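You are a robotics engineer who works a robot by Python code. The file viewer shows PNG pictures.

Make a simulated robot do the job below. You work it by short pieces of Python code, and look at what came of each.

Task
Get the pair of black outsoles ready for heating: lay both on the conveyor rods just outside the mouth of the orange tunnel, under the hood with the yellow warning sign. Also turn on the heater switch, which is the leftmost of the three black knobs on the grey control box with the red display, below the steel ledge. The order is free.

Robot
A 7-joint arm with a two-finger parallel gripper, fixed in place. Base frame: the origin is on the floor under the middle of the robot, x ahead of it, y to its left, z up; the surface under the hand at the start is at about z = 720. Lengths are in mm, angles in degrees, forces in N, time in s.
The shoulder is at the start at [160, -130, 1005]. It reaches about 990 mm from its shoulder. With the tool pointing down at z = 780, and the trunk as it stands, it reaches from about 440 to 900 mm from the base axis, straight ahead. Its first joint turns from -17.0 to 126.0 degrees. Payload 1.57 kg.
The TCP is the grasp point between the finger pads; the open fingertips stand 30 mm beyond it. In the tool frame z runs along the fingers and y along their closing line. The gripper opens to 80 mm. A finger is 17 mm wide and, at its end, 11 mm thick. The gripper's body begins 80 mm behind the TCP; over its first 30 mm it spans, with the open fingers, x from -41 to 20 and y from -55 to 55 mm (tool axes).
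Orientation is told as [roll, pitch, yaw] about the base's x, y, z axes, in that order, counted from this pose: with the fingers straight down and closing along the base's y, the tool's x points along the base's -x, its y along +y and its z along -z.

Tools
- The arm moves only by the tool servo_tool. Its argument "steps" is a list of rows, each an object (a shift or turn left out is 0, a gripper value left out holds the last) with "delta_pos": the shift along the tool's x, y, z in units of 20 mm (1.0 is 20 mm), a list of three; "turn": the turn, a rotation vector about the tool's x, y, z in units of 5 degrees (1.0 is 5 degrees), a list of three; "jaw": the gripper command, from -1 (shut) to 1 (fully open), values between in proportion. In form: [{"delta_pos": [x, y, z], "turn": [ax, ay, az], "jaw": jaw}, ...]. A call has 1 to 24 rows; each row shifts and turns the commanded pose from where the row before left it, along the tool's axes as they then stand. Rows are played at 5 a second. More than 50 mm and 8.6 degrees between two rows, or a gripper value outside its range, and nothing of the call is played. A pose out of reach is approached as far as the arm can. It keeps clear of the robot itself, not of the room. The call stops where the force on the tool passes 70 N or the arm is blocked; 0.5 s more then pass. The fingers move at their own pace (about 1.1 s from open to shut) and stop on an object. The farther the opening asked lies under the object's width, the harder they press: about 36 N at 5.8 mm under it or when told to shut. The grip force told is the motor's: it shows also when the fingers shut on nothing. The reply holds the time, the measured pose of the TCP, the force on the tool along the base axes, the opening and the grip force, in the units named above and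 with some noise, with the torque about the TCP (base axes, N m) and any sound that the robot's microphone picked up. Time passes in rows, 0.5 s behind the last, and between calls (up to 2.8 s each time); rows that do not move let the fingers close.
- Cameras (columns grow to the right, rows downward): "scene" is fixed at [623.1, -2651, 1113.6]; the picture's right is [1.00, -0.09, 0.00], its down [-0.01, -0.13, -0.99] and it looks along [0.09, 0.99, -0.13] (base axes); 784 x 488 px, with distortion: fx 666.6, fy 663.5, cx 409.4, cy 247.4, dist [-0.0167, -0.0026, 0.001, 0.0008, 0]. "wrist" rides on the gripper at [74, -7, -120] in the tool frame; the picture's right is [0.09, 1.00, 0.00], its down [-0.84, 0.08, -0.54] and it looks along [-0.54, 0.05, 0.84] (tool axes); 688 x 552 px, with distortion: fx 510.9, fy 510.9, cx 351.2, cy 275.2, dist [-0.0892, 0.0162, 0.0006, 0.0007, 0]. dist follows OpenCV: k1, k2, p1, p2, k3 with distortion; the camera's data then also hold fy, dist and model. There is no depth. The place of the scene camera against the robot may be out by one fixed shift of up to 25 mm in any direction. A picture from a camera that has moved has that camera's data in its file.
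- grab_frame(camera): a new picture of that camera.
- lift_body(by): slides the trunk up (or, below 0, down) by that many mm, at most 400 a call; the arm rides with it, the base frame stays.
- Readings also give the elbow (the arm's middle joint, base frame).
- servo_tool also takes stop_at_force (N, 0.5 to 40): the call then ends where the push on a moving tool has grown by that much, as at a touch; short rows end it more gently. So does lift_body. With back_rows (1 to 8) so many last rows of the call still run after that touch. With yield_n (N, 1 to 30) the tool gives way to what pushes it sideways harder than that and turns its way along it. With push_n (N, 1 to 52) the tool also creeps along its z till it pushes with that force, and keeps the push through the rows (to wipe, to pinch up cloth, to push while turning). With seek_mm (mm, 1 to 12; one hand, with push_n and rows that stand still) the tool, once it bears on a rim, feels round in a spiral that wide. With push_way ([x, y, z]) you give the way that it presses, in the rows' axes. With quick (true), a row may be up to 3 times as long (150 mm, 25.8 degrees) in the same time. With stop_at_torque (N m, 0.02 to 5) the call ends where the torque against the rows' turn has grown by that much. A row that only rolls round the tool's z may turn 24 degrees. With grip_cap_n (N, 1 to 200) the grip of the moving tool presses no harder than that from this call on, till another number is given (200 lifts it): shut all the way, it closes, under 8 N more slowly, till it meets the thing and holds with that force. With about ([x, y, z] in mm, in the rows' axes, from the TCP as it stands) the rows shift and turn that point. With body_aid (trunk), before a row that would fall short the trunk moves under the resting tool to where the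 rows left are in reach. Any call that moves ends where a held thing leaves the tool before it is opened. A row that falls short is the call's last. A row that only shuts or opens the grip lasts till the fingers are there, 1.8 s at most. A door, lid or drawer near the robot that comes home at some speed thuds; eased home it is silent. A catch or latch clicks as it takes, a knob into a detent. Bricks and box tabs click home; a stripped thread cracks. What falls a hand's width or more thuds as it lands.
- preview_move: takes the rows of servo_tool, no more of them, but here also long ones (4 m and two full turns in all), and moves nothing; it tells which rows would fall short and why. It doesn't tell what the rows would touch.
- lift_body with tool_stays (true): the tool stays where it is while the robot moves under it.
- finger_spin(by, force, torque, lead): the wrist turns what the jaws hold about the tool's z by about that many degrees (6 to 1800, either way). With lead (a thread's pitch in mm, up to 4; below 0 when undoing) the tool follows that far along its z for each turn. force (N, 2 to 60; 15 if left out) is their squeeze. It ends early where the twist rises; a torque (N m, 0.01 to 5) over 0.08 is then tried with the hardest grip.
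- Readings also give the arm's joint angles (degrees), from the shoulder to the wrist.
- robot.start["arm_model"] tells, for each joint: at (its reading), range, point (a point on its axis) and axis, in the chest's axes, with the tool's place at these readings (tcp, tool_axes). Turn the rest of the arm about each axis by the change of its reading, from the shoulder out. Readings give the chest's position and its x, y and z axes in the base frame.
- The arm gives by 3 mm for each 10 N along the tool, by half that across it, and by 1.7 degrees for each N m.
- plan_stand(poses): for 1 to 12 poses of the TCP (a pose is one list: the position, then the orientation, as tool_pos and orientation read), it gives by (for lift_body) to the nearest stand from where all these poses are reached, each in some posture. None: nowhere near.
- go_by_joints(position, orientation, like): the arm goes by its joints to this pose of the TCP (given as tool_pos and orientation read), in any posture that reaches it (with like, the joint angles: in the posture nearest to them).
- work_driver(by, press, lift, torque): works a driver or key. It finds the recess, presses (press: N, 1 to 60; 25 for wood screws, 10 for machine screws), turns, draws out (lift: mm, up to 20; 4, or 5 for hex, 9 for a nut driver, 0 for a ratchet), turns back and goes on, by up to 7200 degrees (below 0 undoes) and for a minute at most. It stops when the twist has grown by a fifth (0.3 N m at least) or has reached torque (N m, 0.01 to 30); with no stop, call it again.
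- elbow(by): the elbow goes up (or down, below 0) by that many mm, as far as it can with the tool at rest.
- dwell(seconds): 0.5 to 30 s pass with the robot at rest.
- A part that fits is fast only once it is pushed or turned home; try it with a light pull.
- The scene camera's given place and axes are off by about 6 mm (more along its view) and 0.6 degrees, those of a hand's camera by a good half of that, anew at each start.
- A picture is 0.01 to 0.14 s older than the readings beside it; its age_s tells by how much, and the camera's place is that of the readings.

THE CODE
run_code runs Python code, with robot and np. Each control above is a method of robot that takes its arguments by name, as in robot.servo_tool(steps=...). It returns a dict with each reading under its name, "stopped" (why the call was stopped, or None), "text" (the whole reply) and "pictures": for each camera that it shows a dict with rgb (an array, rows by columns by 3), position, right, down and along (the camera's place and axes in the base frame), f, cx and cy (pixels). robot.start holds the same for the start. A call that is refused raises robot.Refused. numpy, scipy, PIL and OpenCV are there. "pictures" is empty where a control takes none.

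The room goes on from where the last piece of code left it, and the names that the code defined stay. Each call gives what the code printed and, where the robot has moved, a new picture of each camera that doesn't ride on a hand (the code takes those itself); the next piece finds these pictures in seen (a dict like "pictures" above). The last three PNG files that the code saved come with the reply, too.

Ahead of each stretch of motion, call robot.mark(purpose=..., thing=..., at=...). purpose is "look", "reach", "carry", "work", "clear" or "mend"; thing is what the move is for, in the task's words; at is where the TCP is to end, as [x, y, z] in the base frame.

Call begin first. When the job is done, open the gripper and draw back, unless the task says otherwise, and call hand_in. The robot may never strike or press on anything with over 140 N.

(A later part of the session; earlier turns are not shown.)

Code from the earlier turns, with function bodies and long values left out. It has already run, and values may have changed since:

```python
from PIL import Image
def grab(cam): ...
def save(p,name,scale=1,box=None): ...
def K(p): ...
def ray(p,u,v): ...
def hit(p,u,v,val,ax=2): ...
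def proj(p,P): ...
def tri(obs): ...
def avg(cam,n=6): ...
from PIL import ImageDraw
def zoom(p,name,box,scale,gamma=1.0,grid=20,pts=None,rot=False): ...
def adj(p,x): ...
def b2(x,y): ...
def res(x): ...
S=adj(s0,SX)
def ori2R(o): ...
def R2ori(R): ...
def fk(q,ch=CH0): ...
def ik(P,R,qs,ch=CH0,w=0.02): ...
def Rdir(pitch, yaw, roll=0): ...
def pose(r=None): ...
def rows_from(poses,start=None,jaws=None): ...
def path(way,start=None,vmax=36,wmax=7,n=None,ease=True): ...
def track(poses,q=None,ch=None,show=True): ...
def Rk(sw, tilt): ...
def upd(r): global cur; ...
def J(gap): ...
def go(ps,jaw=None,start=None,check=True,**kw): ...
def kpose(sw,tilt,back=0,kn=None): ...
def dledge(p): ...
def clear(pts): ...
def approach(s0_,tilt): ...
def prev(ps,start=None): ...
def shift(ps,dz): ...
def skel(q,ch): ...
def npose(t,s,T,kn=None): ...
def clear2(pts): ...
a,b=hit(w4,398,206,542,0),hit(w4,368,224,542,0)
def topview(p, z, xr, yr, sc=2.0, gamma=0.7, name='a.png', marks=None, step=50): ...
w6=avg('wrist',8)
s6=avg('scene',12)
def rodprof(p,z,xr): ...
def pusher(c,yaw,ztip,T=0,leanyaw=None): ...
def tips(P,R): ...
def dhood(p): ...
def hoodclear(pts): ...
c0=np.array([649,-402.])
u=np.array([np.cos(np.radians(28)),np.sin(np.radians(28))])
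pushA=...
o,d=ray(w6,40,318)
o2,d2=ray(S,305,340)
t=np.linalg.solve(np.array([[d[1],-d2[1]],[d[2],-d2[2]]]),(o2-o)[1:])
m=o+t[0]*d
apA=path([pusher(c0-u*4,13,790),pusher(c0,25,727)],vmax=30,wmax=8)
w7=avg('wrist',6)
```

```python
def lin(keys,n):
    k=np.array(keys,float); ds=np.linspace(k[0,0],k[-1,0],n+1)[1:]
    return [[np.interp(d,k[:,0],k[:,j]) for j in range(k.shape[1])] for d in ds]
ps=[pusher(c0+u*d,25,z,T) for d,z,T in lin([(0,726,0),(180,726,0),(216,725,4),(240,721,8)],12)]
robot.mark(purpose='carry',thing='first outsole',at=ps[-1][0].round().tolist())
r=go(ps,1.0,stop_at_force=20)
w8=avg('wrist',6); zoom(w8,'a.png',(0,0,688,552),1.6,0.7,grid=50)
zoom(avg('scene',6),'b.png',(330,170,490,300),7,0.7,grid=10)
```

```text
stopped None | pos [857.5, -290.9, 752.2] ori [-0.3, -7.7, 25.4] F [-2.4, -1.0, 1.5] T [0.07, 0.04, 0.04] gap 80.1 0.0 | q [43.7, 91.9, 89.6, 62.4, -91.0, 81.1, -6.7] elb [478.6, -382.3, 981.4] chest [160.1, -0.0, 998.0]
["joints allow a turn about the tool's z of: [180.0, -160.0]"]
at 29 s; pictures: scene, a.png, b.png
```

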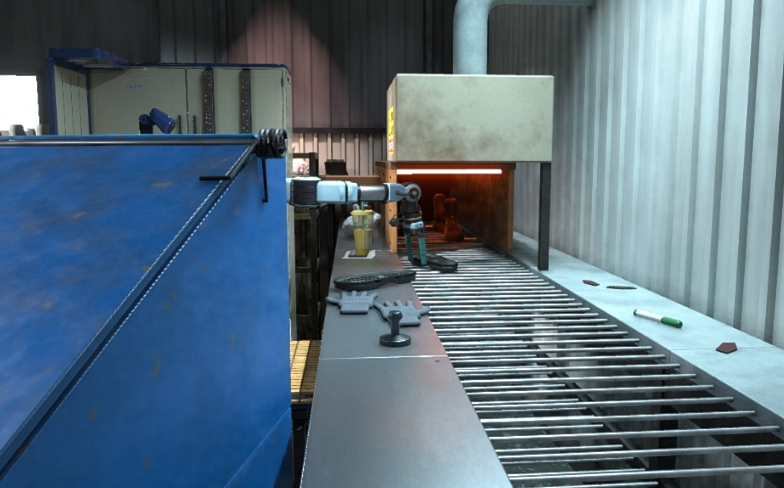

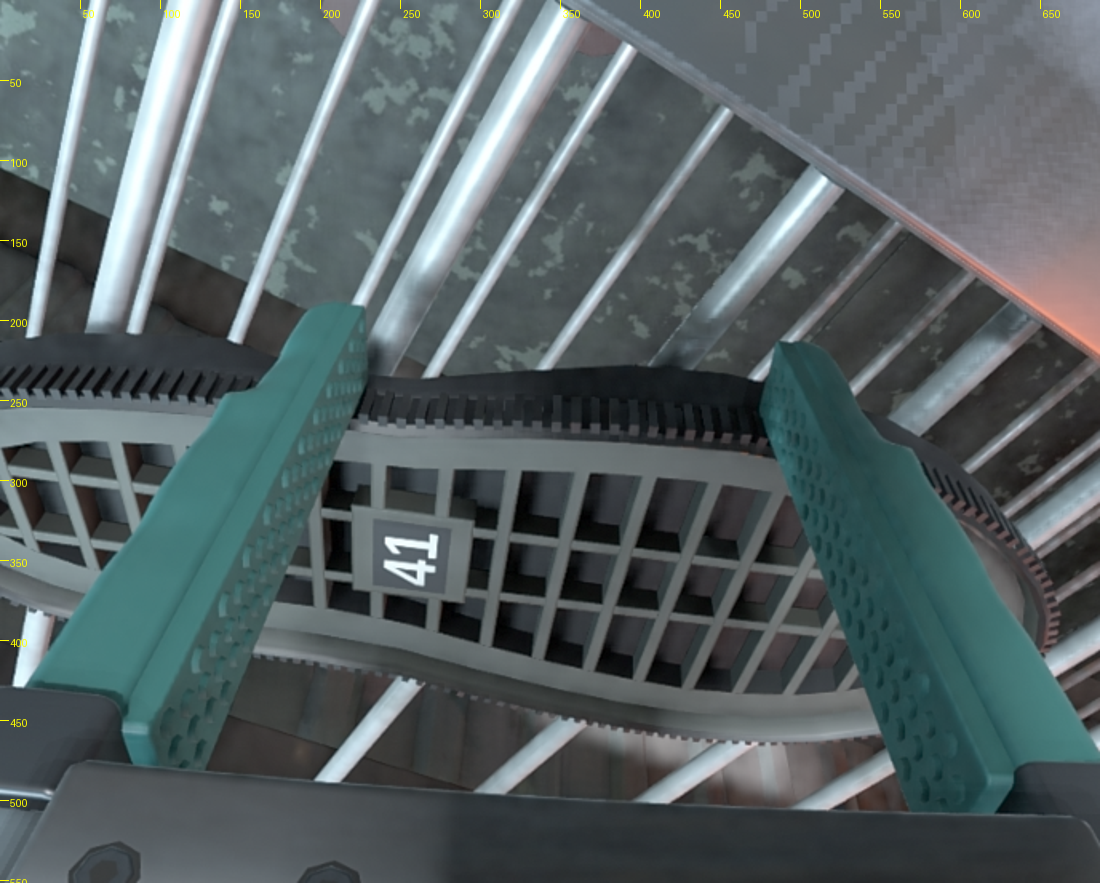

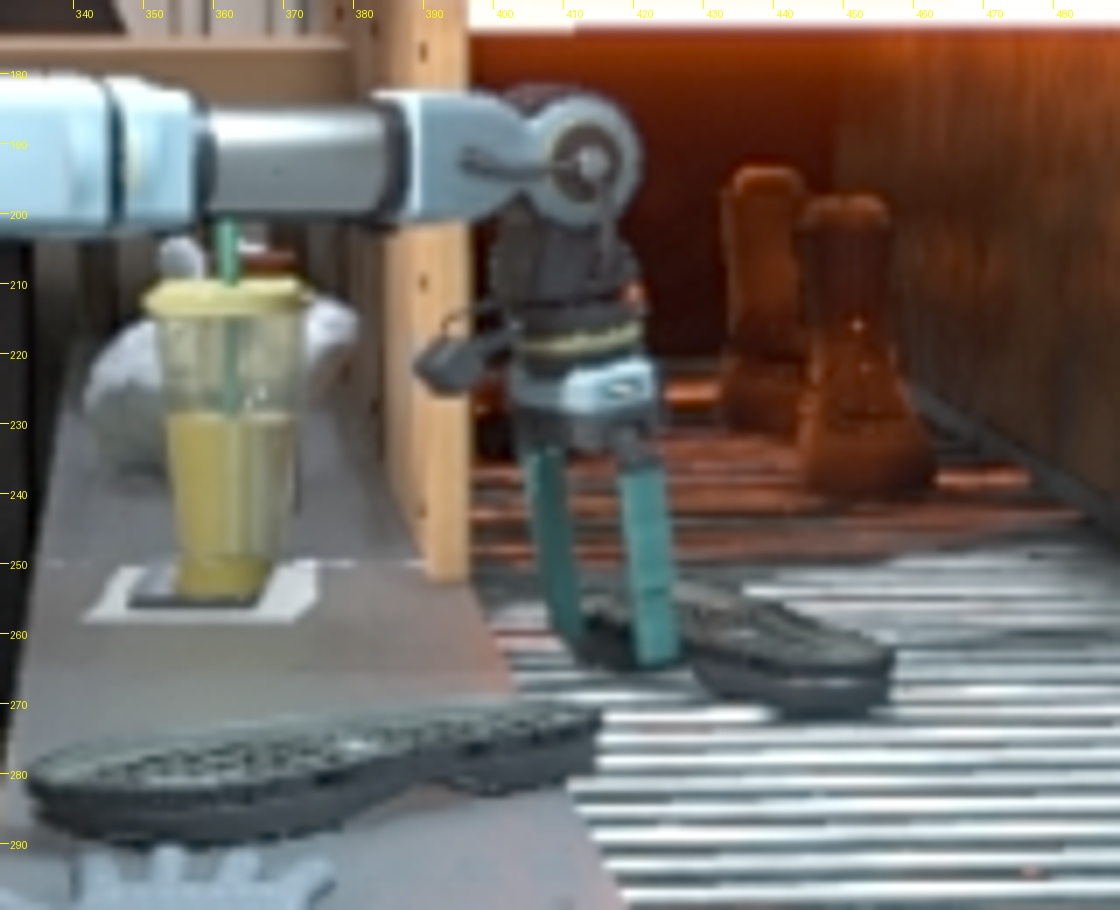

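```python
c1=c0+u*240; u2=np.array([np.cos(np.radians(22)),np.sin(np.radians(22))])
ps=[pusher(c1+u2*d,yw,z,T) for d,z,T,yw in lin([(0,721,8,25),(30,719,13,24.5),(138,719,28,23)],7)]
print(ps[-1][0],prev(ps))
robot.mark(purpose='carry',thing='first outsole',at=ps[-1][0].round().tolist())
r=go(ps,1.0,stop_at_force=20)
w9=avg('wrist',6); zoom(w9,'a.png',(0,0,688,552),1.6,0.7,grid=50)
zoom(avg('scene',6),'b.png',(350,170,510,300),7,0.7,grid=10)
topview(w6,749,(520,900),(-850,-540),3,name='c.png')
```

```text
[ 975.9 -243.1  745.5] ([], '')
stopped None | pos [977.5, -242.1, 743.1] ori [-0.1, -28.0, 23.2] F [-0.8, 0.7, 0.2] T [-0.01, 0.04, 0.03] gap 80.1 0.0 | q [31.9, 95.2, 93.8, 42.5, -89.7, 61.5, -14.5] elb [520.7, -307.8, 955.7] chest [160.6, -0.6, 989.1]
["joints allow a turn about the tool's z of: [180.0, -150.0]"]
at 35 s; pictures: scene, a.png, b.png, c.png
```

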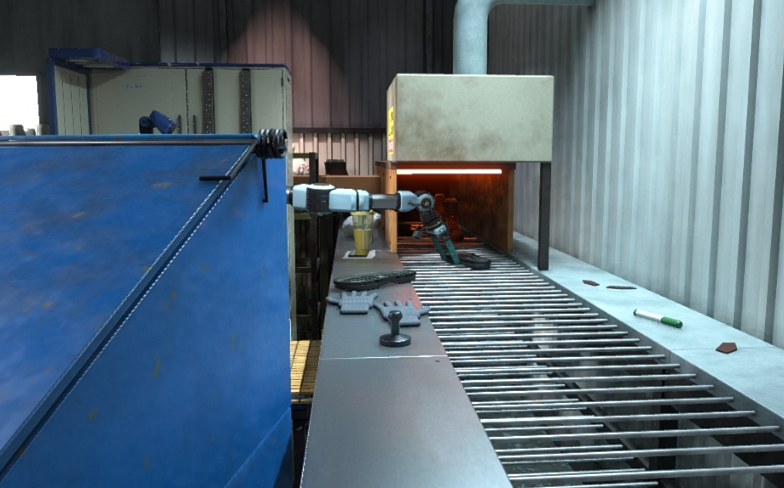

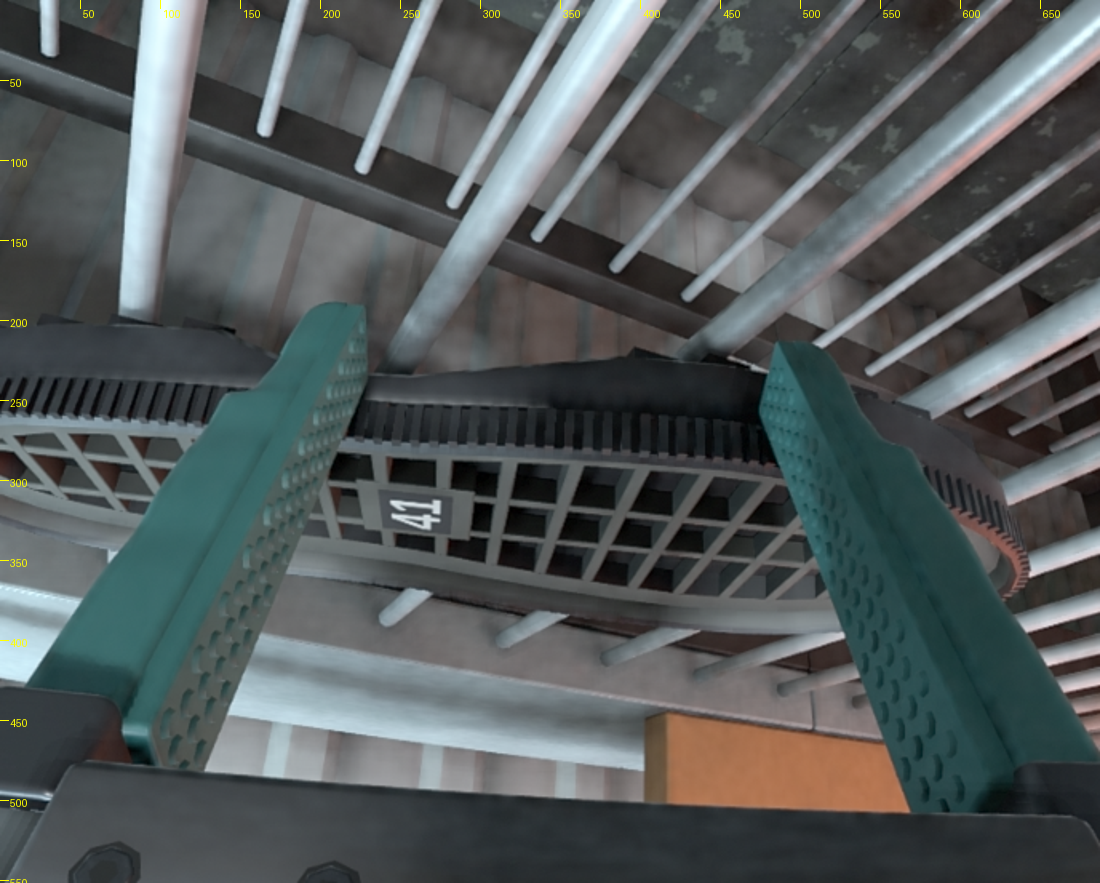

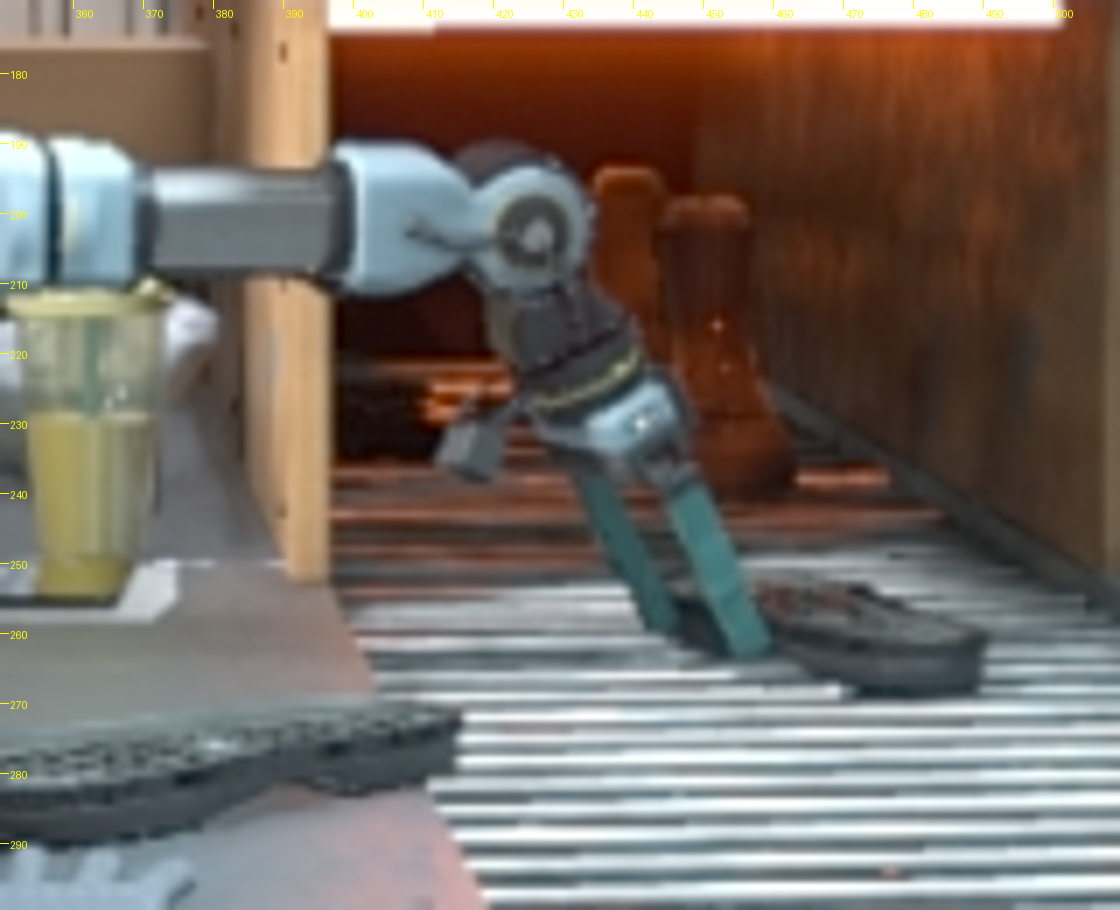

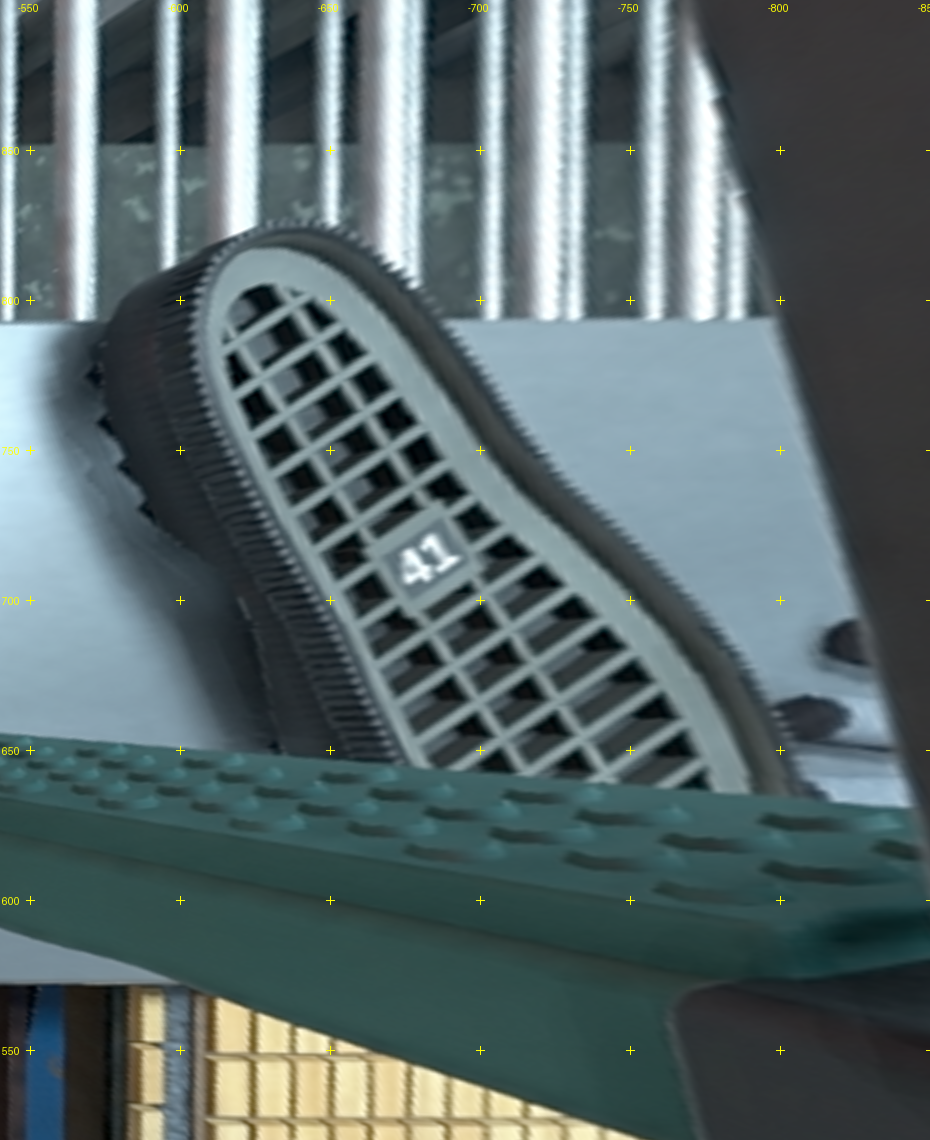

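```python
def nv(a): return np.array([np.cos(np.radians(a)),np.sin(np.radians(a))])
def planB(G0,th0,off,keys,step=5):
    """keys: (path length, normal heading, slip angle, lean, tip z); off: CoM from contact midpoint (ahead,left)"""
    k=np.array(keys,float); G=np.array(G0,float); out=[]
    for d in np.arange(0,k[-1,0]+.1,step):
        th,al,T,z=[np.interp(d,k[:,0],k[:,j]) for j in (1,2,3,4)]
        C=G-nv(th)*off[0]-nv(th+90)*off[1]
        out.append(dict(d=d,G=G.copy(),C=C,th=th,T=T,z=z))
        G=G+nv(th+al)*step
    return out
def poseB(C,th,T,z,gap=0):
    t=np.radians(T)
    back=8.5/np.cos(t)+(750-z)*np.tan(-t) if T<0 else 8.5*np.cos(t)
    return pusher(C-nv(th)*(back+gap),th-180,z,T,th)
keys=[(0,131,-8,-26,730),(60,116,-8,-14,728.5),(125,100,-8,0,727),(165,90,-8,0,727),(365,42,10,0,727),(435,33,-4,0,727),(530,32,-6,0,726),(570,32,-10,6,722)]
PB=planB((693,-695),131,(56,-14),keys)
p,R=pose()
st=poseB(PB[0]['C'],131,-26,730,10); pre=(st[0]-st[1][:,2]*58,st[1])
clr=path([(p-np.r_[nv(23)*35,-12],R),([880,-300,795],Rdir(24,8))],vmax=35)
rch=path([([770,-500,808],Rdir(22,-28)),pre],start=clr[-1],vmax=44)
ps=[poseB(b['C'],b['th'],b['T'],b['z']) for b in PB[::9]]+[poseB(*[PB[-1][k] for k in ('C','th','T','z')])]
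allp=clr+rch+[st]+ps
print(len(clr),len(rch),len(ps),prev(clr[1::2]+rch[1::2]+[st]+ps))
o=track(allp,show=False)
for (P,R_),(q,pts) in list(zip(allp,o)): print('  ',P,q.round(),pts[3].round(),pts[5].round(),hoodclear(pts),round(np.linalg.norm(pts[5]-pts[1])))
import matplotlib; matplotlib.use('Agg'); import matplotlib.pyplot as plt
OUT=np.array([(-148,0),(-140,25),(-115,47),(-70,56),(-30,53),(25,45),(80,45),(125,38),(148,0)],float); OUT=np.vstack([OUT,OUT[-2::-1]*[1,-1]])
def outline(G,ax): return G+OUT[:,:1]*nv(ax)+OUT[:,1:]*nv(ax+90)
fig,a=plt.subplots(figsize=(9,7))
for b in PB[::12]+[PB[-1]]:
    O=outline(b['G'],b['th']-101); a.plot(-O[:,1],O[:,0],lw=.8)
    t=np.array(tips(*poseB(b['C'],b['th'],b['T'],b['z']))); a.plot(-t[:,1],t[:,0],'k.',ms=2)
O=outline(np.array([1040,-216]),-74); a.plot(-O[:,1],O[:,0],'k')
a.axhline(563);a.axhline(807);a.plot([152,168,-30,-45,152],[589,705,725,612,589],'r');a.plot([20,20],[790,1260],'orange');a.plot([490,490],[775,1260],'g--');a.plot([850,855,865],[630,660,685],'bo');a.set_aspect(1);a.grid()
fig.savefig('a.png',dpi=110); print(PB[-1])
```

```text
5 12 14 ([], '')
   [ 962.  -248.1  748.3] [ 36.  95.  93.  49. -91.  62. -11.] [ 508. -334.  957.] [ 865. -289.  947.] 88 724
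   [ 936.  -260.7  759.5] [ 42.  94.  92.  59. -92.  62.  -4.] [ 487. -368.  964.] [ 839. -298.  959.] 76 700
   [ 911.8 -275.3  772.6] [ 46.  92.  91.  66. -94.  64.   5.] [ 469. -392.  977.] [ 817. -303.  975.] 60 679
   [ 889.4 -291.9  787.6] [ 49.  90.  90.  72. -95.  66.  13.] [ 453. -411.  991.] [ 797. -309.  992.] 43 662
   [ 880. -300.  795.] [ 51.  89.  90.  74. -96.  67.  17.] [ 446. -418.  998.] [ 789. -313. 1001.] 34 655
   [ 865.9 -319.8  796.9] [ 53.  88.  90.  76. -96.  68.  20.] [ 432. -431. 1001.] [ 775. -327. 1003.] 32 646
   [ 841.5 -356.3  800.3] [ 58.  87.  89.  80. -98.  69.  27.] [ 407. -451. 1007.] [ 752. -353. 1007.] 31 633
   [ 818.9 -393.6  803.3] [ 62.  87.  89.  82. -98.  69.  32.] [ 384. -468. 1012.] [ 732. -380. 1010.] 35 624
   [ 798.6 -431.7  805.8] [ 65.  86.  89.  83. -99.  70.  36.] [ 363. -480. 1016.] [ 715. -408. 1013.] 42 621
   [ 781.1 -470.5  807.4] [ 68.  86.  88.  83. -99.  71.  40.] [ 347. -489. 1019.] [ 702. -438. 1016.] 49 624
   [ 766.6 -510.   808.1] [  70.   85.   88.   81. -100.   72.   42.] [ 334. -495. 1020.] [ 692. -469. 1016.] 56 631
   [ 753.6 -550.4  808.4] [  72.   86.   88.   78. -100.   71.   41.] [ 321. -501. 1019.] [ 680. -503. 1016.] 66 640
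   [ 741.6 -591.5  808.7] [  74.   86.   88.   75. -100.   71.   40.] [ 312. -505. 1018.] [ 669. -538. 1015.] 81 652
   [ 730.9 -633.4  808.9] [  74.   86.   88.   70. -100.   70.   38.] [ 307. -507. 1015.] [ 660. -574. 1014.] 102 668
   [ 722.  -676.1  809. ] [  74.   87.   88.   63. -100.   69.   36.] [ 310. -506. 1012.] [ 654. -610. 1013.] 128 688
   [ 715.3 -719.6  809.1] [  72.   87.   88.   54. -100.   68.   32.] [ 321. -502. 1008.] [ 649. -648. 1012.] 157 712
   [ 713.  -739.4  809.1] [  71.   87.   88.   49. -100.   68.   30.] [ 330. -498. 1006.] [ 648. -665. 1011.] 170 724
   [ 729.7 -758.6  757. ] [ 64.  92.  88.  34. -99.  63.  22.] [ 374. -474.  975.] [ 665. -684.  959.] 198 750
   [ 723.1 -751.   757. ] [  67.   92.   88.   41. -100.   63.   26.] [ 355. -486.  976.] [ 658. -677.  959.] 196 740
   [ 690.8 -716.6  757.6] [ 69.  90.  86.  48. -98.  74.  41.] [ 340. -494.  988.] [ 658. -660.  973.] 177 726
   [ 666.  -677.   757.5] [ 71.  89.  87.  52. -94.  83.  53.] [ 331. -498.  992.] [ 657. -649.  981.] 167 718
   [ 649.  -633.4  757. ] [ 73.  90.  88.  59. -89.  89.  68.] [ 313. -506.  990.] [ 649. -633.  982.] 160 701
   [ 640.6 -586.4  757. ] [ 77.  89.  88.  72. -89.  88.  88.] [ 289. -515.  992.] [ 641. -586.  982.] 139 662
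   [ 639.4 -538.1  757. ] [ 78.  89.  88.  81. -89.  88. 107.] [ 281. -517.  993.] [ 639. -538.  982.] 123 629
   [ 644.2 -489.2  757. ] [ 77.  89.  88.  88. -89.  88. 126.] [ 286. -516.  994.] [ 644. -489.  982.] 115 602
   [ 655.4 -440.6  757. ] [ 75.  89.  88.  92. -89.  88. 143.] [ 303. -510.  995.] [ 655. -441.  982.] 106 584
   [ 672.8 -393.1  757. ] [ 71.  89.  88.  94. -89.  88. 160.] [ 329. -498.  995.] [ 673. -393.  982.] 94 576
   [ 700.  -353.8  757. ] [ 65.  89.  88.  92. -89.  88. 170.] [ 364. -481.  995.] [ 700. -354.  982.] 76 584
   [ 736.  -325.2  756.8] [ 56.  75.  70.  87. -72.  72. 172.] [ 409. -435. 1084.] [ 736. -325.  982.] 59 608
   [ 775.6 -303.7  756.4] [ 50.  76.  70.  78. -72.  73. 171.] [ 444. -408. 1071.] [ 776. -304.  981.] 54 639
   [ 815.1 -283.7  755. ] [ 44.  78.  70.  70. -71.  74. 169.] [ 472. -380. 1057.] [ 810. -287.  980.] 47 668
   [ 840.6 -272.8  751.8] [ 42.  80.  71.  67. -72.  71. 168.] [ 479. -373. 1046.] [ 821. -285.  976.] 51 678
Traceback (most recent call last):
  File "code37", line 27, in <module>
    import matplotlib; matplotlib.use('Agg'); import matplotlib.pyplot as plt
    ^^^^^^^^^^^^^^^^^
ModuleNotFoundError: No module named 'matplotlib'
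at 35 s; pictures: scene
```

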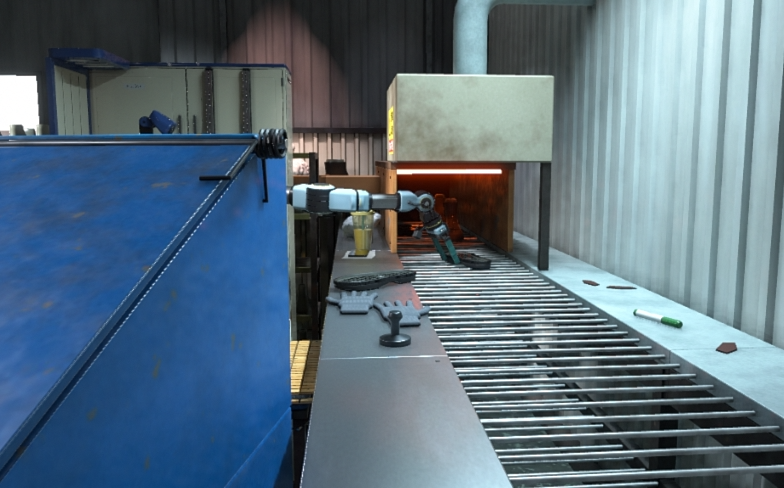

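```python
def poseB(C,th,T,z,gap=0):
    t=np.radians(T)
    back=8.5/np.cos(t)+(750-z)*np.tan(-t) if T<0 else 8.5*np.cos(t)
    return pusher(C-nv(th)*(back+gap),th,z,T,th)
keys=[(0,131,-8,-26,730),(60,116,-8,-14,728.5),(125,100,-8,0,727),(165,90,-8,0,727),(365,42,10,0,727),(435,31,0,0,727),(530,28,-2,0,726),(570,28,-6,7,722)]
PB=planB((693,-695),131,(56,-14),keys)
p,R=pose()
st=poseB(PB[0]['C'],131,-26,730,10); pre=(st[0]-st[1][:,2]*58,st[1])
def hp(P,yaw,T,ly): return (np.array(P,float),pusher((0,0),yaw,0,T,ly)[1])
clr=path([(p-np.r_[nv(23)*35,-12],R),hp([885,-295,790],30,24,12)],vmax=35)
rch=path([hp([775,-490,806],78,22,-25),pre],start=clr[-1],vmax=44,wmax=8)
ps=[poseB(b['C'],b['th'],b['T'],b['z']) for b in PB[::9]]+[poseB(*[PB[-1][k] for k in ('C','th','T','z')])]
allp=clr+rch+[st]+ps
print(len(clr),len(rch),len(ps),prev([clr[-1]]+rch[::-2][::-1]+[st]+ps))
o=track(allp,show=False)
for (P,R_),(q,pts) in list(zip(allp,o)): print('  ',P,q.round(),pts[3].round(),pts[5].round(),hoodclear(pts),round(np.linalg.norm(pts[5]-pts[1])))
OUT=np.array([(-148,0),(-140,25),(-115,47),(-70,56),(-30,53),(25,45),(80,45),(125,38),(148,0)],float); OUT=np.vstack([OUT,OUT[-2::-1]*[1,-1]])
def outline(G,ax): return G+OUT[:,:1]*nv(ax)+OUT[:,1:]*nv(ax+90)
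def drawB(PB,name,da=101):
    im=Image.new('RGB',(1100,800),'white'); d=ImageDraw.Draw(im)
    f=lambda P:[(100-y,1250-x) for x,y in np.array(P)[:,:2]]
    for i,b in enumerate(PB[::12]+[PB[-1]]):
        d.line(f(outline(b['G'],b['th']-da)),fill=(25*i%255,120,255-25*i%255))
        for x,y in f(tips(*poseB(b['C'],b['th'],b['T'],b['z']))): d.ellipse([x-1,y-1,x+1,y+1],fill='black')
    d.line(f(outline(np.array([1040,-216]),-74)),fill='black')
    for x in (563,807): d.line(f([(x,100),(x,-1000)]),fill='gray')
    d.line(f([(589,-152),(705,-168),(725,30),(612,45),(589,-152)]),fill='red')
    d.line(f([(790,-20),(1250,-20)]),fill='orange'); d.line(f([(775,-490),(1250,-490)]),fill='green'); d.line(f([(630,-850),(660,-854),(685,-865)]),fill='blue',width=4)
    im.save(name)
drawB(PB,'a.png'); print(PB[-1])
```

```text
5 15 14 ([], '')
   [ 963.1 -247.7  748. ] [ 36.  95.  93.  49. -91.  62. -11.] [ 509. -333.  957.] [ 866. -289.  947.] 88 725
   [ 938.5 -259.3  758.2] [ 41.  94.  92.  58. -92.  62.  -8.] [ 489. -365.  963.] [ 842. -298.  958.] 77 703
   [ 915.6 -272.6  770. ] [ 45.  92.  91.  65. -93.  64.  -7.] [ 473. -387.  974.] [ 822. -304.  972.] 63 685
   [ 894.1 -287.6  783.4] [ 48.  90.  90.  70. -94.  66.  -7.] [ 457. -406.  987.] [ 803. -310.  988.] 47 668
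   [ 885. -295.  790.] [ 50.  89.  90.  72. -94.  67.  -7.] [ 450. -413.  994.] [ 796. -314.  996.] 39 661
   [ 874.2 -309.4  791.8] [ 52.  89.  90.  73. -94.  67. -11.] [ 441. -422.  998.] [ 787. -325.  999.] 36 656
   [ 855.1 -336.2  795. ] [ 55.  88.  89.  76. -94.  69. -19.] [ 425. -437. 1005.] [ 772. -344. 1004.] 31 648
   [ 837.  -363.9  797.9] [ 58.  87.  88.  78. -94.  70. -27.] [ 408. -450. 1011.] [ 757. -364. 1008.] 28 641
   [ 820.1 -392.4  800.6] [ 61.  86.  88.  79. -94.  70. -35.] [ 392. -462. 1018.] [ 743. -384. 1012.] 29 636
   [ 804.5 -421.7  802.8] [ 63.  85.  87.  80. -95.  70. -43.] [ 375. -472. 1023.] [ 728. -405. 1014.] 34 631
   [ 790.3 -451.8  804.6] [ 66.  84.  86.  81. -96.  70. -52.] [ 360. -481. 1028.] [ 715. -427. 1015.] 41 629
   [ 777.7 -482.6  805.8] [ 68.  84.  85.  81. -97.  69. -61.] [ 345. -489. 1032.] [ 702. -449. 1015.] 50 628
   [ 766.5 -514.2  806.5] [ 70.  83.  85.  80. -96.  69. -71.] [ 335. -493. 1034.] [ 693. -475. 1016.] 56 635
   [ 755.9 -546.7  807.2] [ 71.  83.  84.  77. -96.  69. -83.] [ 327. -497. 1035.] [ 685. -502. 1016.] 61 644
   [ 745.9 -580.2  807.8] [ 72.  83.  84.  74. -96.  69. -94.] [ 320. -500. 1035.] [ 678. -531. 1016.] 71 655
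   [ 736.7 -614.5  808.3] [  73.   83.   83.   70.  -95.   68. -105.] [ 316. -502. 1034.] [ 671. -559. 1016.] 87 667
   [ 728.4 -649.7  808.7] [  73.   83.   83.   66.  -95.   68. -117.] [ 315. -502. 1032.] [ 664. -589. 1015.] 108 681
   [ 721.2 -685.7  808.9] [  72.   84.   83.   60.  -95.   67. -130.] [ 318. -502. 1028.] [ 657. -619. 1014.] 131 697
   [ 715.3 -722.5  809.1] [  71.   85.   83.   53.  -95.   66. -143.] [ 325. -499. 1022.] [ 651. -650. 1012.] 158 715
   [ 713.  -739.4  809.1] [  70.   85.   83.   49.  -95.   65. -150.] [ 331. -497. 1019.] [ 648. -665. 1011.] 170 724
   [ 729.7 -758.6  757. ] [  64.   90.   83.   34.  -94.   61. -158.] [ 374. -474.  982.] [ 665. -684.  959.] 198 749
   [ 723.1 -751.   757. ] [  67.   90.   82.   41.  -95.   61. -154.] [ 355. -485.  986.] [ 658. -677.  959.] 196 740
   [ 690.8 -716.6  757.6] [  69.   88.   81.   48.  -93.   72. -139.] [ 341. -493. 1000.] [ 658. -659.  973.] 177 726
   [ 666.  -677.   757.5] [  70.   87.   81.   52.  -88.   80. -127.] [ 332. -497. 1006.] [ 657. -649.  981.] 166 718
   [ 649.  -633.4  757. ] [  73.   87.   82.   59.  -83.   85. -112.] [ 315. -505. 1008.] [ 649. -633.  982.] 160 701
   [ 640.6 -586.4  757. ] [ 77.  85.  82.  72. -83.  84. -92.] [ 291. -513. 1016.] [ 641. -586.  982.] 139 662
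   [ 639.4 -538.1  757. ] [ 78.  84.  81.  81. -83.  83. -73.] [ 283. -515. 1024.] [ 639. -538.  982.] 123 629
   [ 644.2 -489.2  757. ] [ 77.  83.  81.  88. -83.  82. -55.] [ 289. -512. 1030.] [ 644. -489.  982.] 115 602
   [ 655.4 -440.6  757. ] [ 74.  83.  81.  92. -83.  81. -37.] [ 306. -506. 1035.] [ 655. -441.  982.] 106 584
   [ 672.8 -393.1  757. ] [ 70.  82.  81.  94. -83.  80. -20.] [ 333. -494. 1038.] [ 673. -393.  982.] 94 576
   [ 699.3 -352.4  757. ] [ 65.  82.  80.  92. -82.  80.  -9.] [ 367. -476. 1039.] [ 699. -352.  982.] 76 583
   [ 734.2 -321.4  756.8] [ 58.  82.  80.  87. -82.  80.  -3.] [ 403. -451. 1035.] [ 734. -321.  982.] 60 605
   [ 773.  -297.9  756.4] [ 52.  83.  80.  79. -82.  81.  -3.] [ 439. -421. 1029.] [ 773. -298.  981.] 54 635
   [ 812.  -276.9  755. ] [ 46.  85.  80.  72. -82.  81.  -3.] [ 467. -393. 1021.] [ 806. -280.  980.] 55 663
   [ 837.1 -266.   751.8] [ 45.  86.  81.  69. -83.  76.  -4.] [ 472. -387. 1012.] [ 813. -279.  975.] 60 670
{'d': np.float64(570.0), 'G': array([ 903.8, -246.4]), 'C': array([ 847.8, -260.4]), 'th': np.float64(28.0), 'T': np.float64(7.0), 'z': np.float64(722.0)}
at 35 s; pictures: scene, a.png
```

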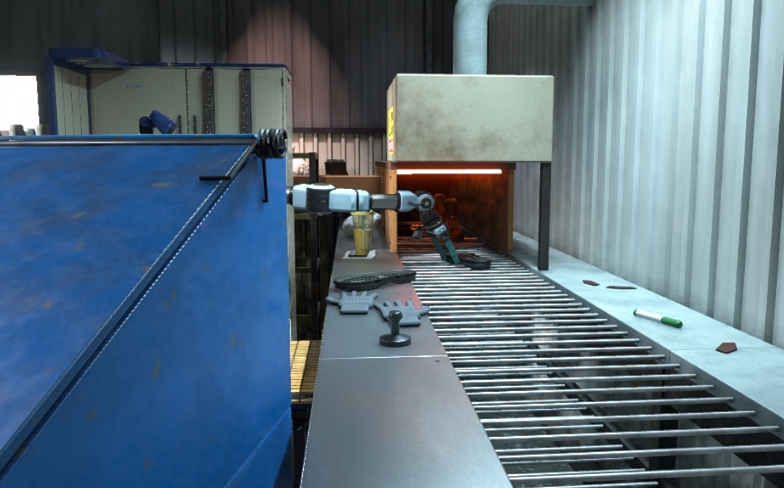

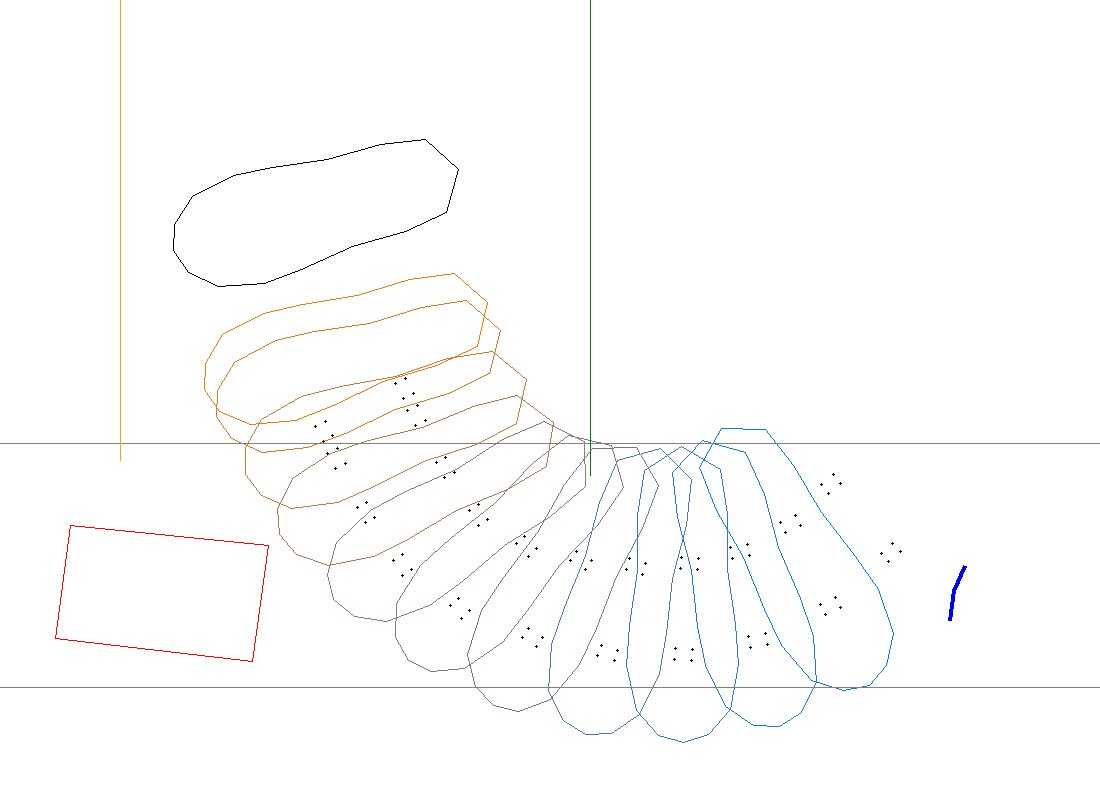

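```python
pre=(st[0]-st[1][:,2]*66,st[1])
clr=path([(p-np.r_[nv(23)*35,-12],R),hp([880,-295,790],30,24,12)],vmax=35)
rch=path([hp([755,-480,818],78,22,-25),pre],start=clr[-1],vmax=44,wmax=8)
o=track(clr+rch,show=False); print('hood',min(hoodclear(x[1]) for x in o),'tip z',[round(np.array(tips(*x))[:,2].min()) for x in clr+rch])
robot.mark(purpose='clear',thing='first outsole',at=clr[-1][0].round().tolist())
r=go(clr,1.0)
w10=avg('wrist',4)
if r and not r['stopped']:
    rch=path([hp([755,-480,818],78,22,-25),pre],vmax=44,wmax=8)
    robot.mark(purpose='reach',thing='second outsole',at=pre[0].round().tolist())
    r=go(rch,1.0)
    w11=avg('wrist',6); zoom(w11,'a.png',(0,0,688,552),1.6,0.7,grid=50)
    topview(w11,749,(520,860),(-900,-560),3,name='b.png',marks=[P+st[1][:,2]*(749-P[2])/st[1][2,2] for P in tips(*st)]+[[693,-695]])
    topview(w10,736,(880,1200),(-420,0),2.5,name='c.png')
```

```text
hood 26 tip z [718, 727, 737, 748, 753, 755, 758, 762, 765, 768, 770, 771, 771, 773, 774, 776, 779, 781, 784, 786]
stopped None | pos [880.1, -295.5, 789.5] ori [-7.8, -23.1, 31.2] F [-0.2, -0.4, -0.3] T [0.01, 0.02, 0.02] gap 80.1 0.1 | q [50.8, 88.1, 88.5, 73.6, -92.5, 65.3, -5.9] elb [444.7, -417.7, 998.8] chest [160.5, -0.8, 988.7]
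["joints allow a turn about the tool's z of: [180.0, -160.0]"]
stopped None | pos [711.9, -736.6, 817.8] ori [0.1, 25.8, 131.3] F [-0.6, -0.2, 0.0] T [0.04, -0.03, 0.01] gap 80.1 0.0 | q [70.7, 83.8, 80.5, 50.1, -92.0, 64.1, -149.4] elb [329.0, -496.6, 1035.2] chest [160.6, -0.0, 996.9]
["joints allow a turn about the tool's z of: [320.0, -20.0]"]
at 41 s; pictures: scene, a.png, b.png, c.png
```

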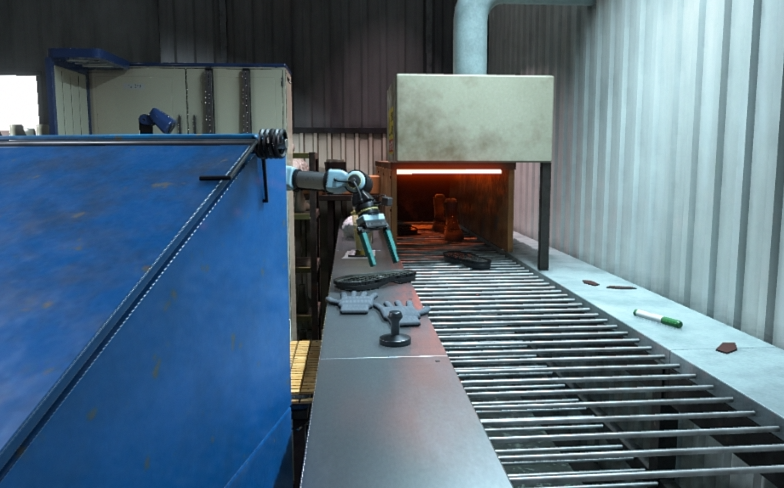

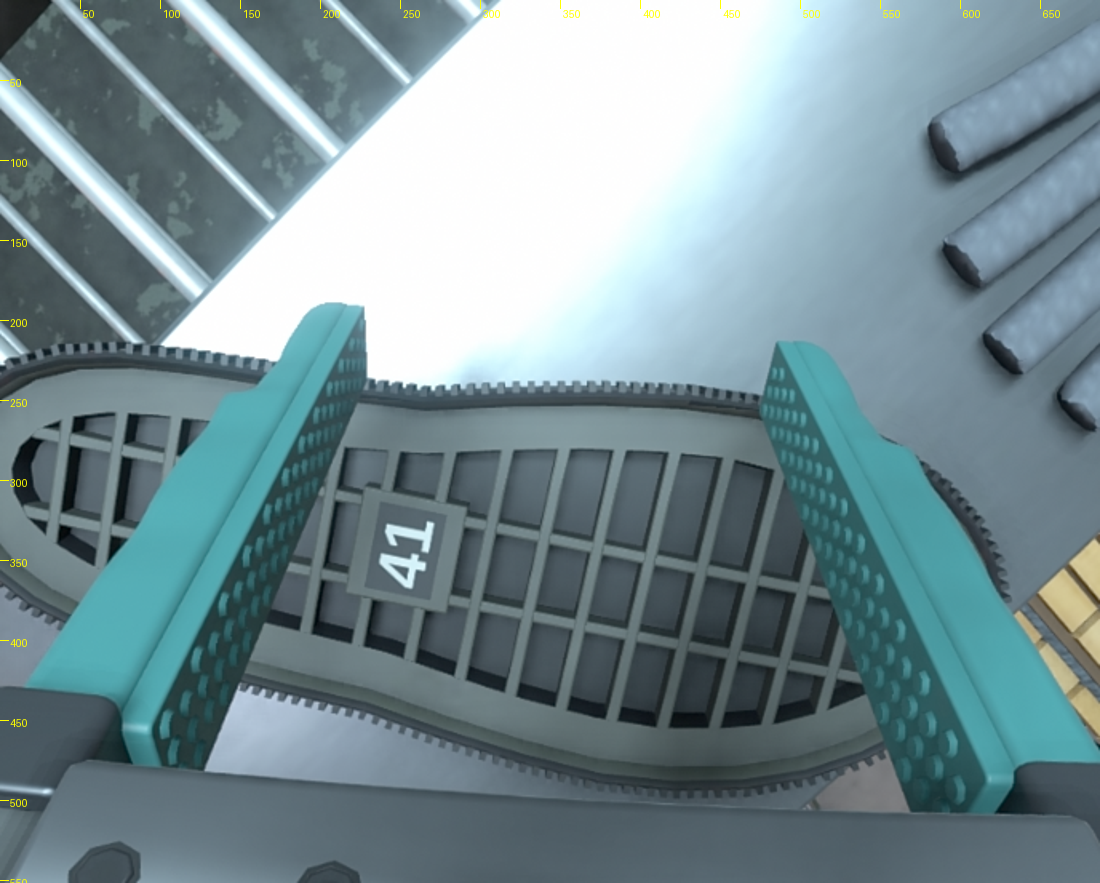

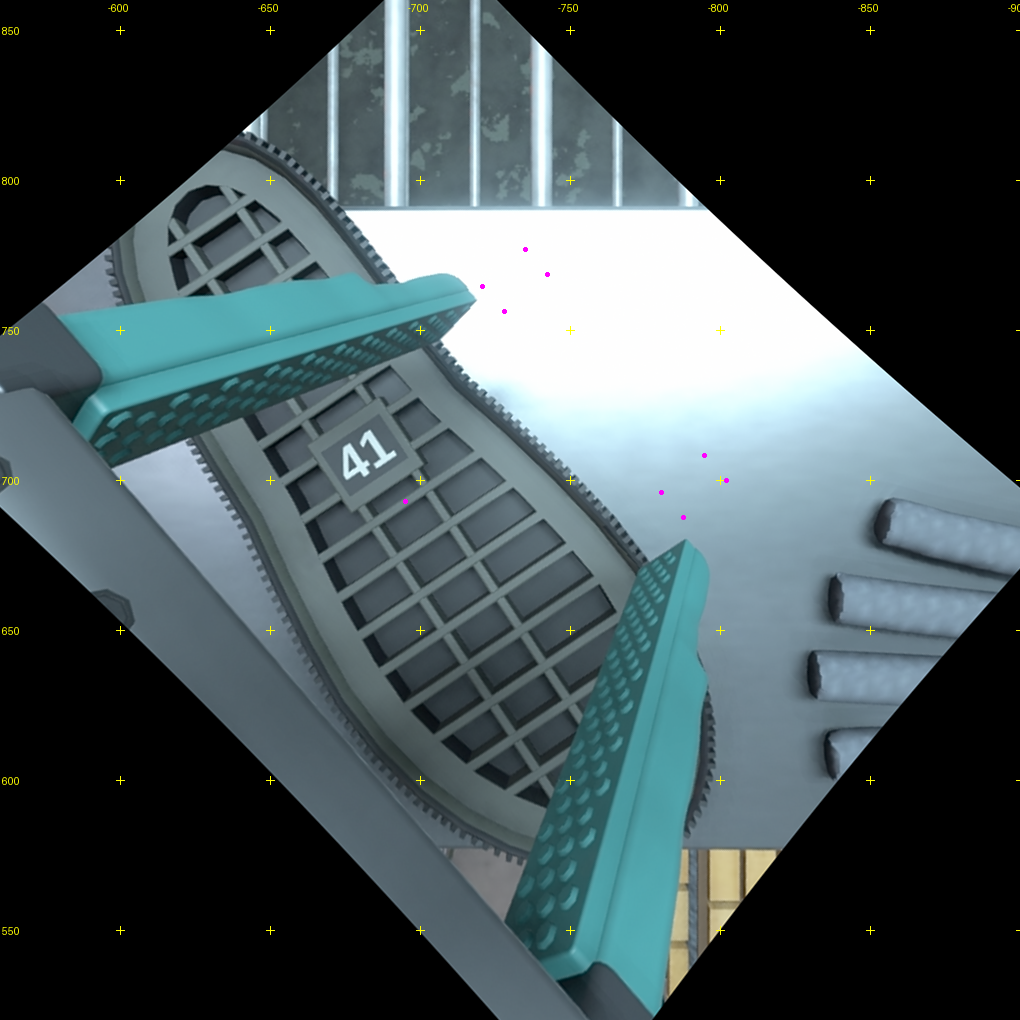

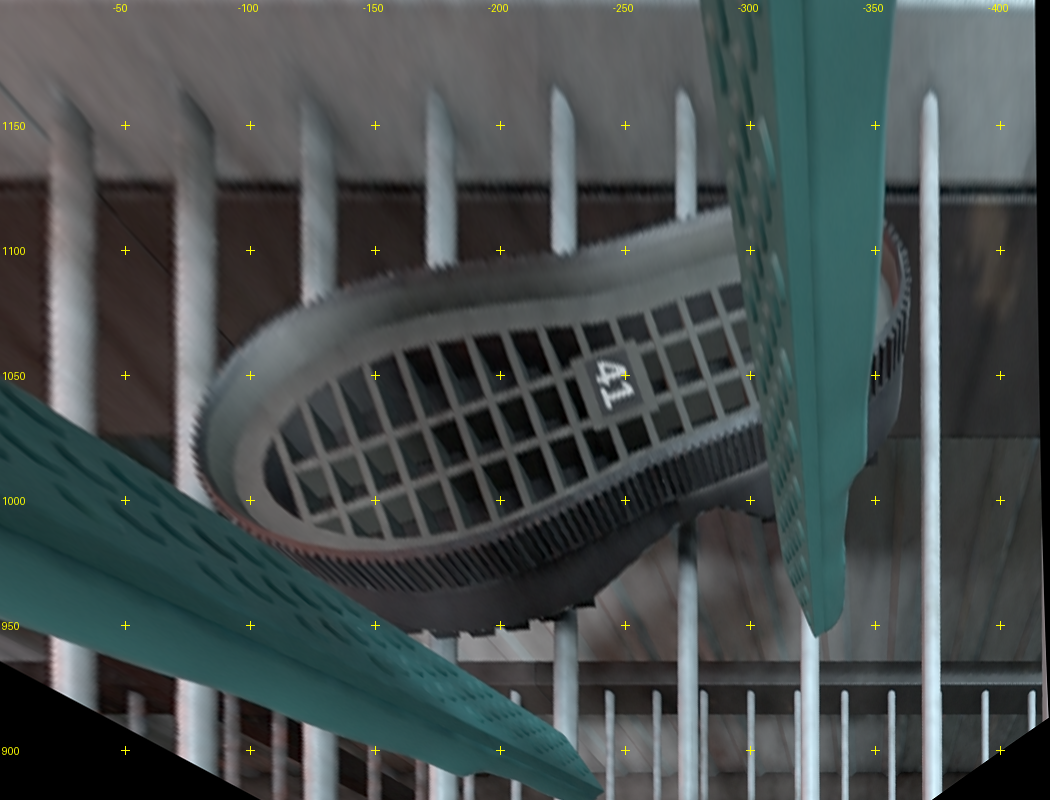

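```python
keys=[(0,131,-10,-26,730),(60,116,-10,-14,728.5),(125,100,-10,0,727),(165,90,-10,0,727),(365,42,10,0,727),(435,31,0,0,727),(530,28,-2,0,726),(575,28,-6,7,722)]
PB=planB((688,-694),131,(50.5,-14),keys)
st=poseB(PB[0]['C'],131,-26,730,10)
robot.mark(purpose='reach',thing='second outsole',at=st[0].round().tolist())
r=go(path([st],vmax=22),1.0)
def PBp(b): return poseB(b['C'],b['th'],b['T'],b['z'])
if r and not r['stopped'] and np.linalg.norm(r['force'])<4:
    ps=[poseB(PB[0]['C'],131,-26,730,5),PBp(PB[0])]+[PBp(b) for b in PB[2:35:2]]
    robot.mark(purpose='carry',thing='second outsole',at=ps[-1][0].round().tolist())
    r=go(ps,1.0); print(PB[34])
w12=avg('wrist',6); zoom(w12,'a.png',(0,0,688,552),1.6,0.7,grid=50)
topview(w12,749,(480,860),(-720,-360),2.6,name='b.png',marks=list(outline(PB[34]['G'],PB[34]['th']-100))+[PB[34]['G']])
zoom(avg('scene',6),'c.png',(300,200,460,330),7,0.7,grid=10)
```

```text
stopped None | pos [718.8, -755.0, 756.3] ori [0.2, 26.3, 131.2] F [0.6, 0.0, 0.3] T [0.01, -0.01, -0.03] gap 80.1 0.1 | q [66.9, 88.9, 77.8, 41.1, -91.5, 58.7, -153.8] elb [352.6, -488.9, 1000.4] chest [160.6, -0.0, 996.9]
["joints allow a turn about the tool's z of: [320.0, -10.0]"]
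stopped None | pos [644.5, -586.5, 757.9] ori [-0.2, 0.0, 88.6] F [-0.2, -0.8, 0.9] T [-0.03, -0.04, -0.01] gap 80.1 0.1 | q [75.4, 82.8, 76.0, 70.8, -78.4, 79.0, -95.3] elb [297.0, -508.7, 1040.5] chest [161.2, -0.3, 1000.8]
["joints allow a turn about the tool's z of: [330.0, -70.0]"]
{'d': np.float64(170.0), 'G': array([ 657.8, -530.6]), 'C': array([ 642.7, -580.8]), 'th': np.float64(88.8), 'T': np.float64(0.0), 'z': np.float64(727.0)}
at 46 s; pictures: scene, a.png, b.png, c.png
```

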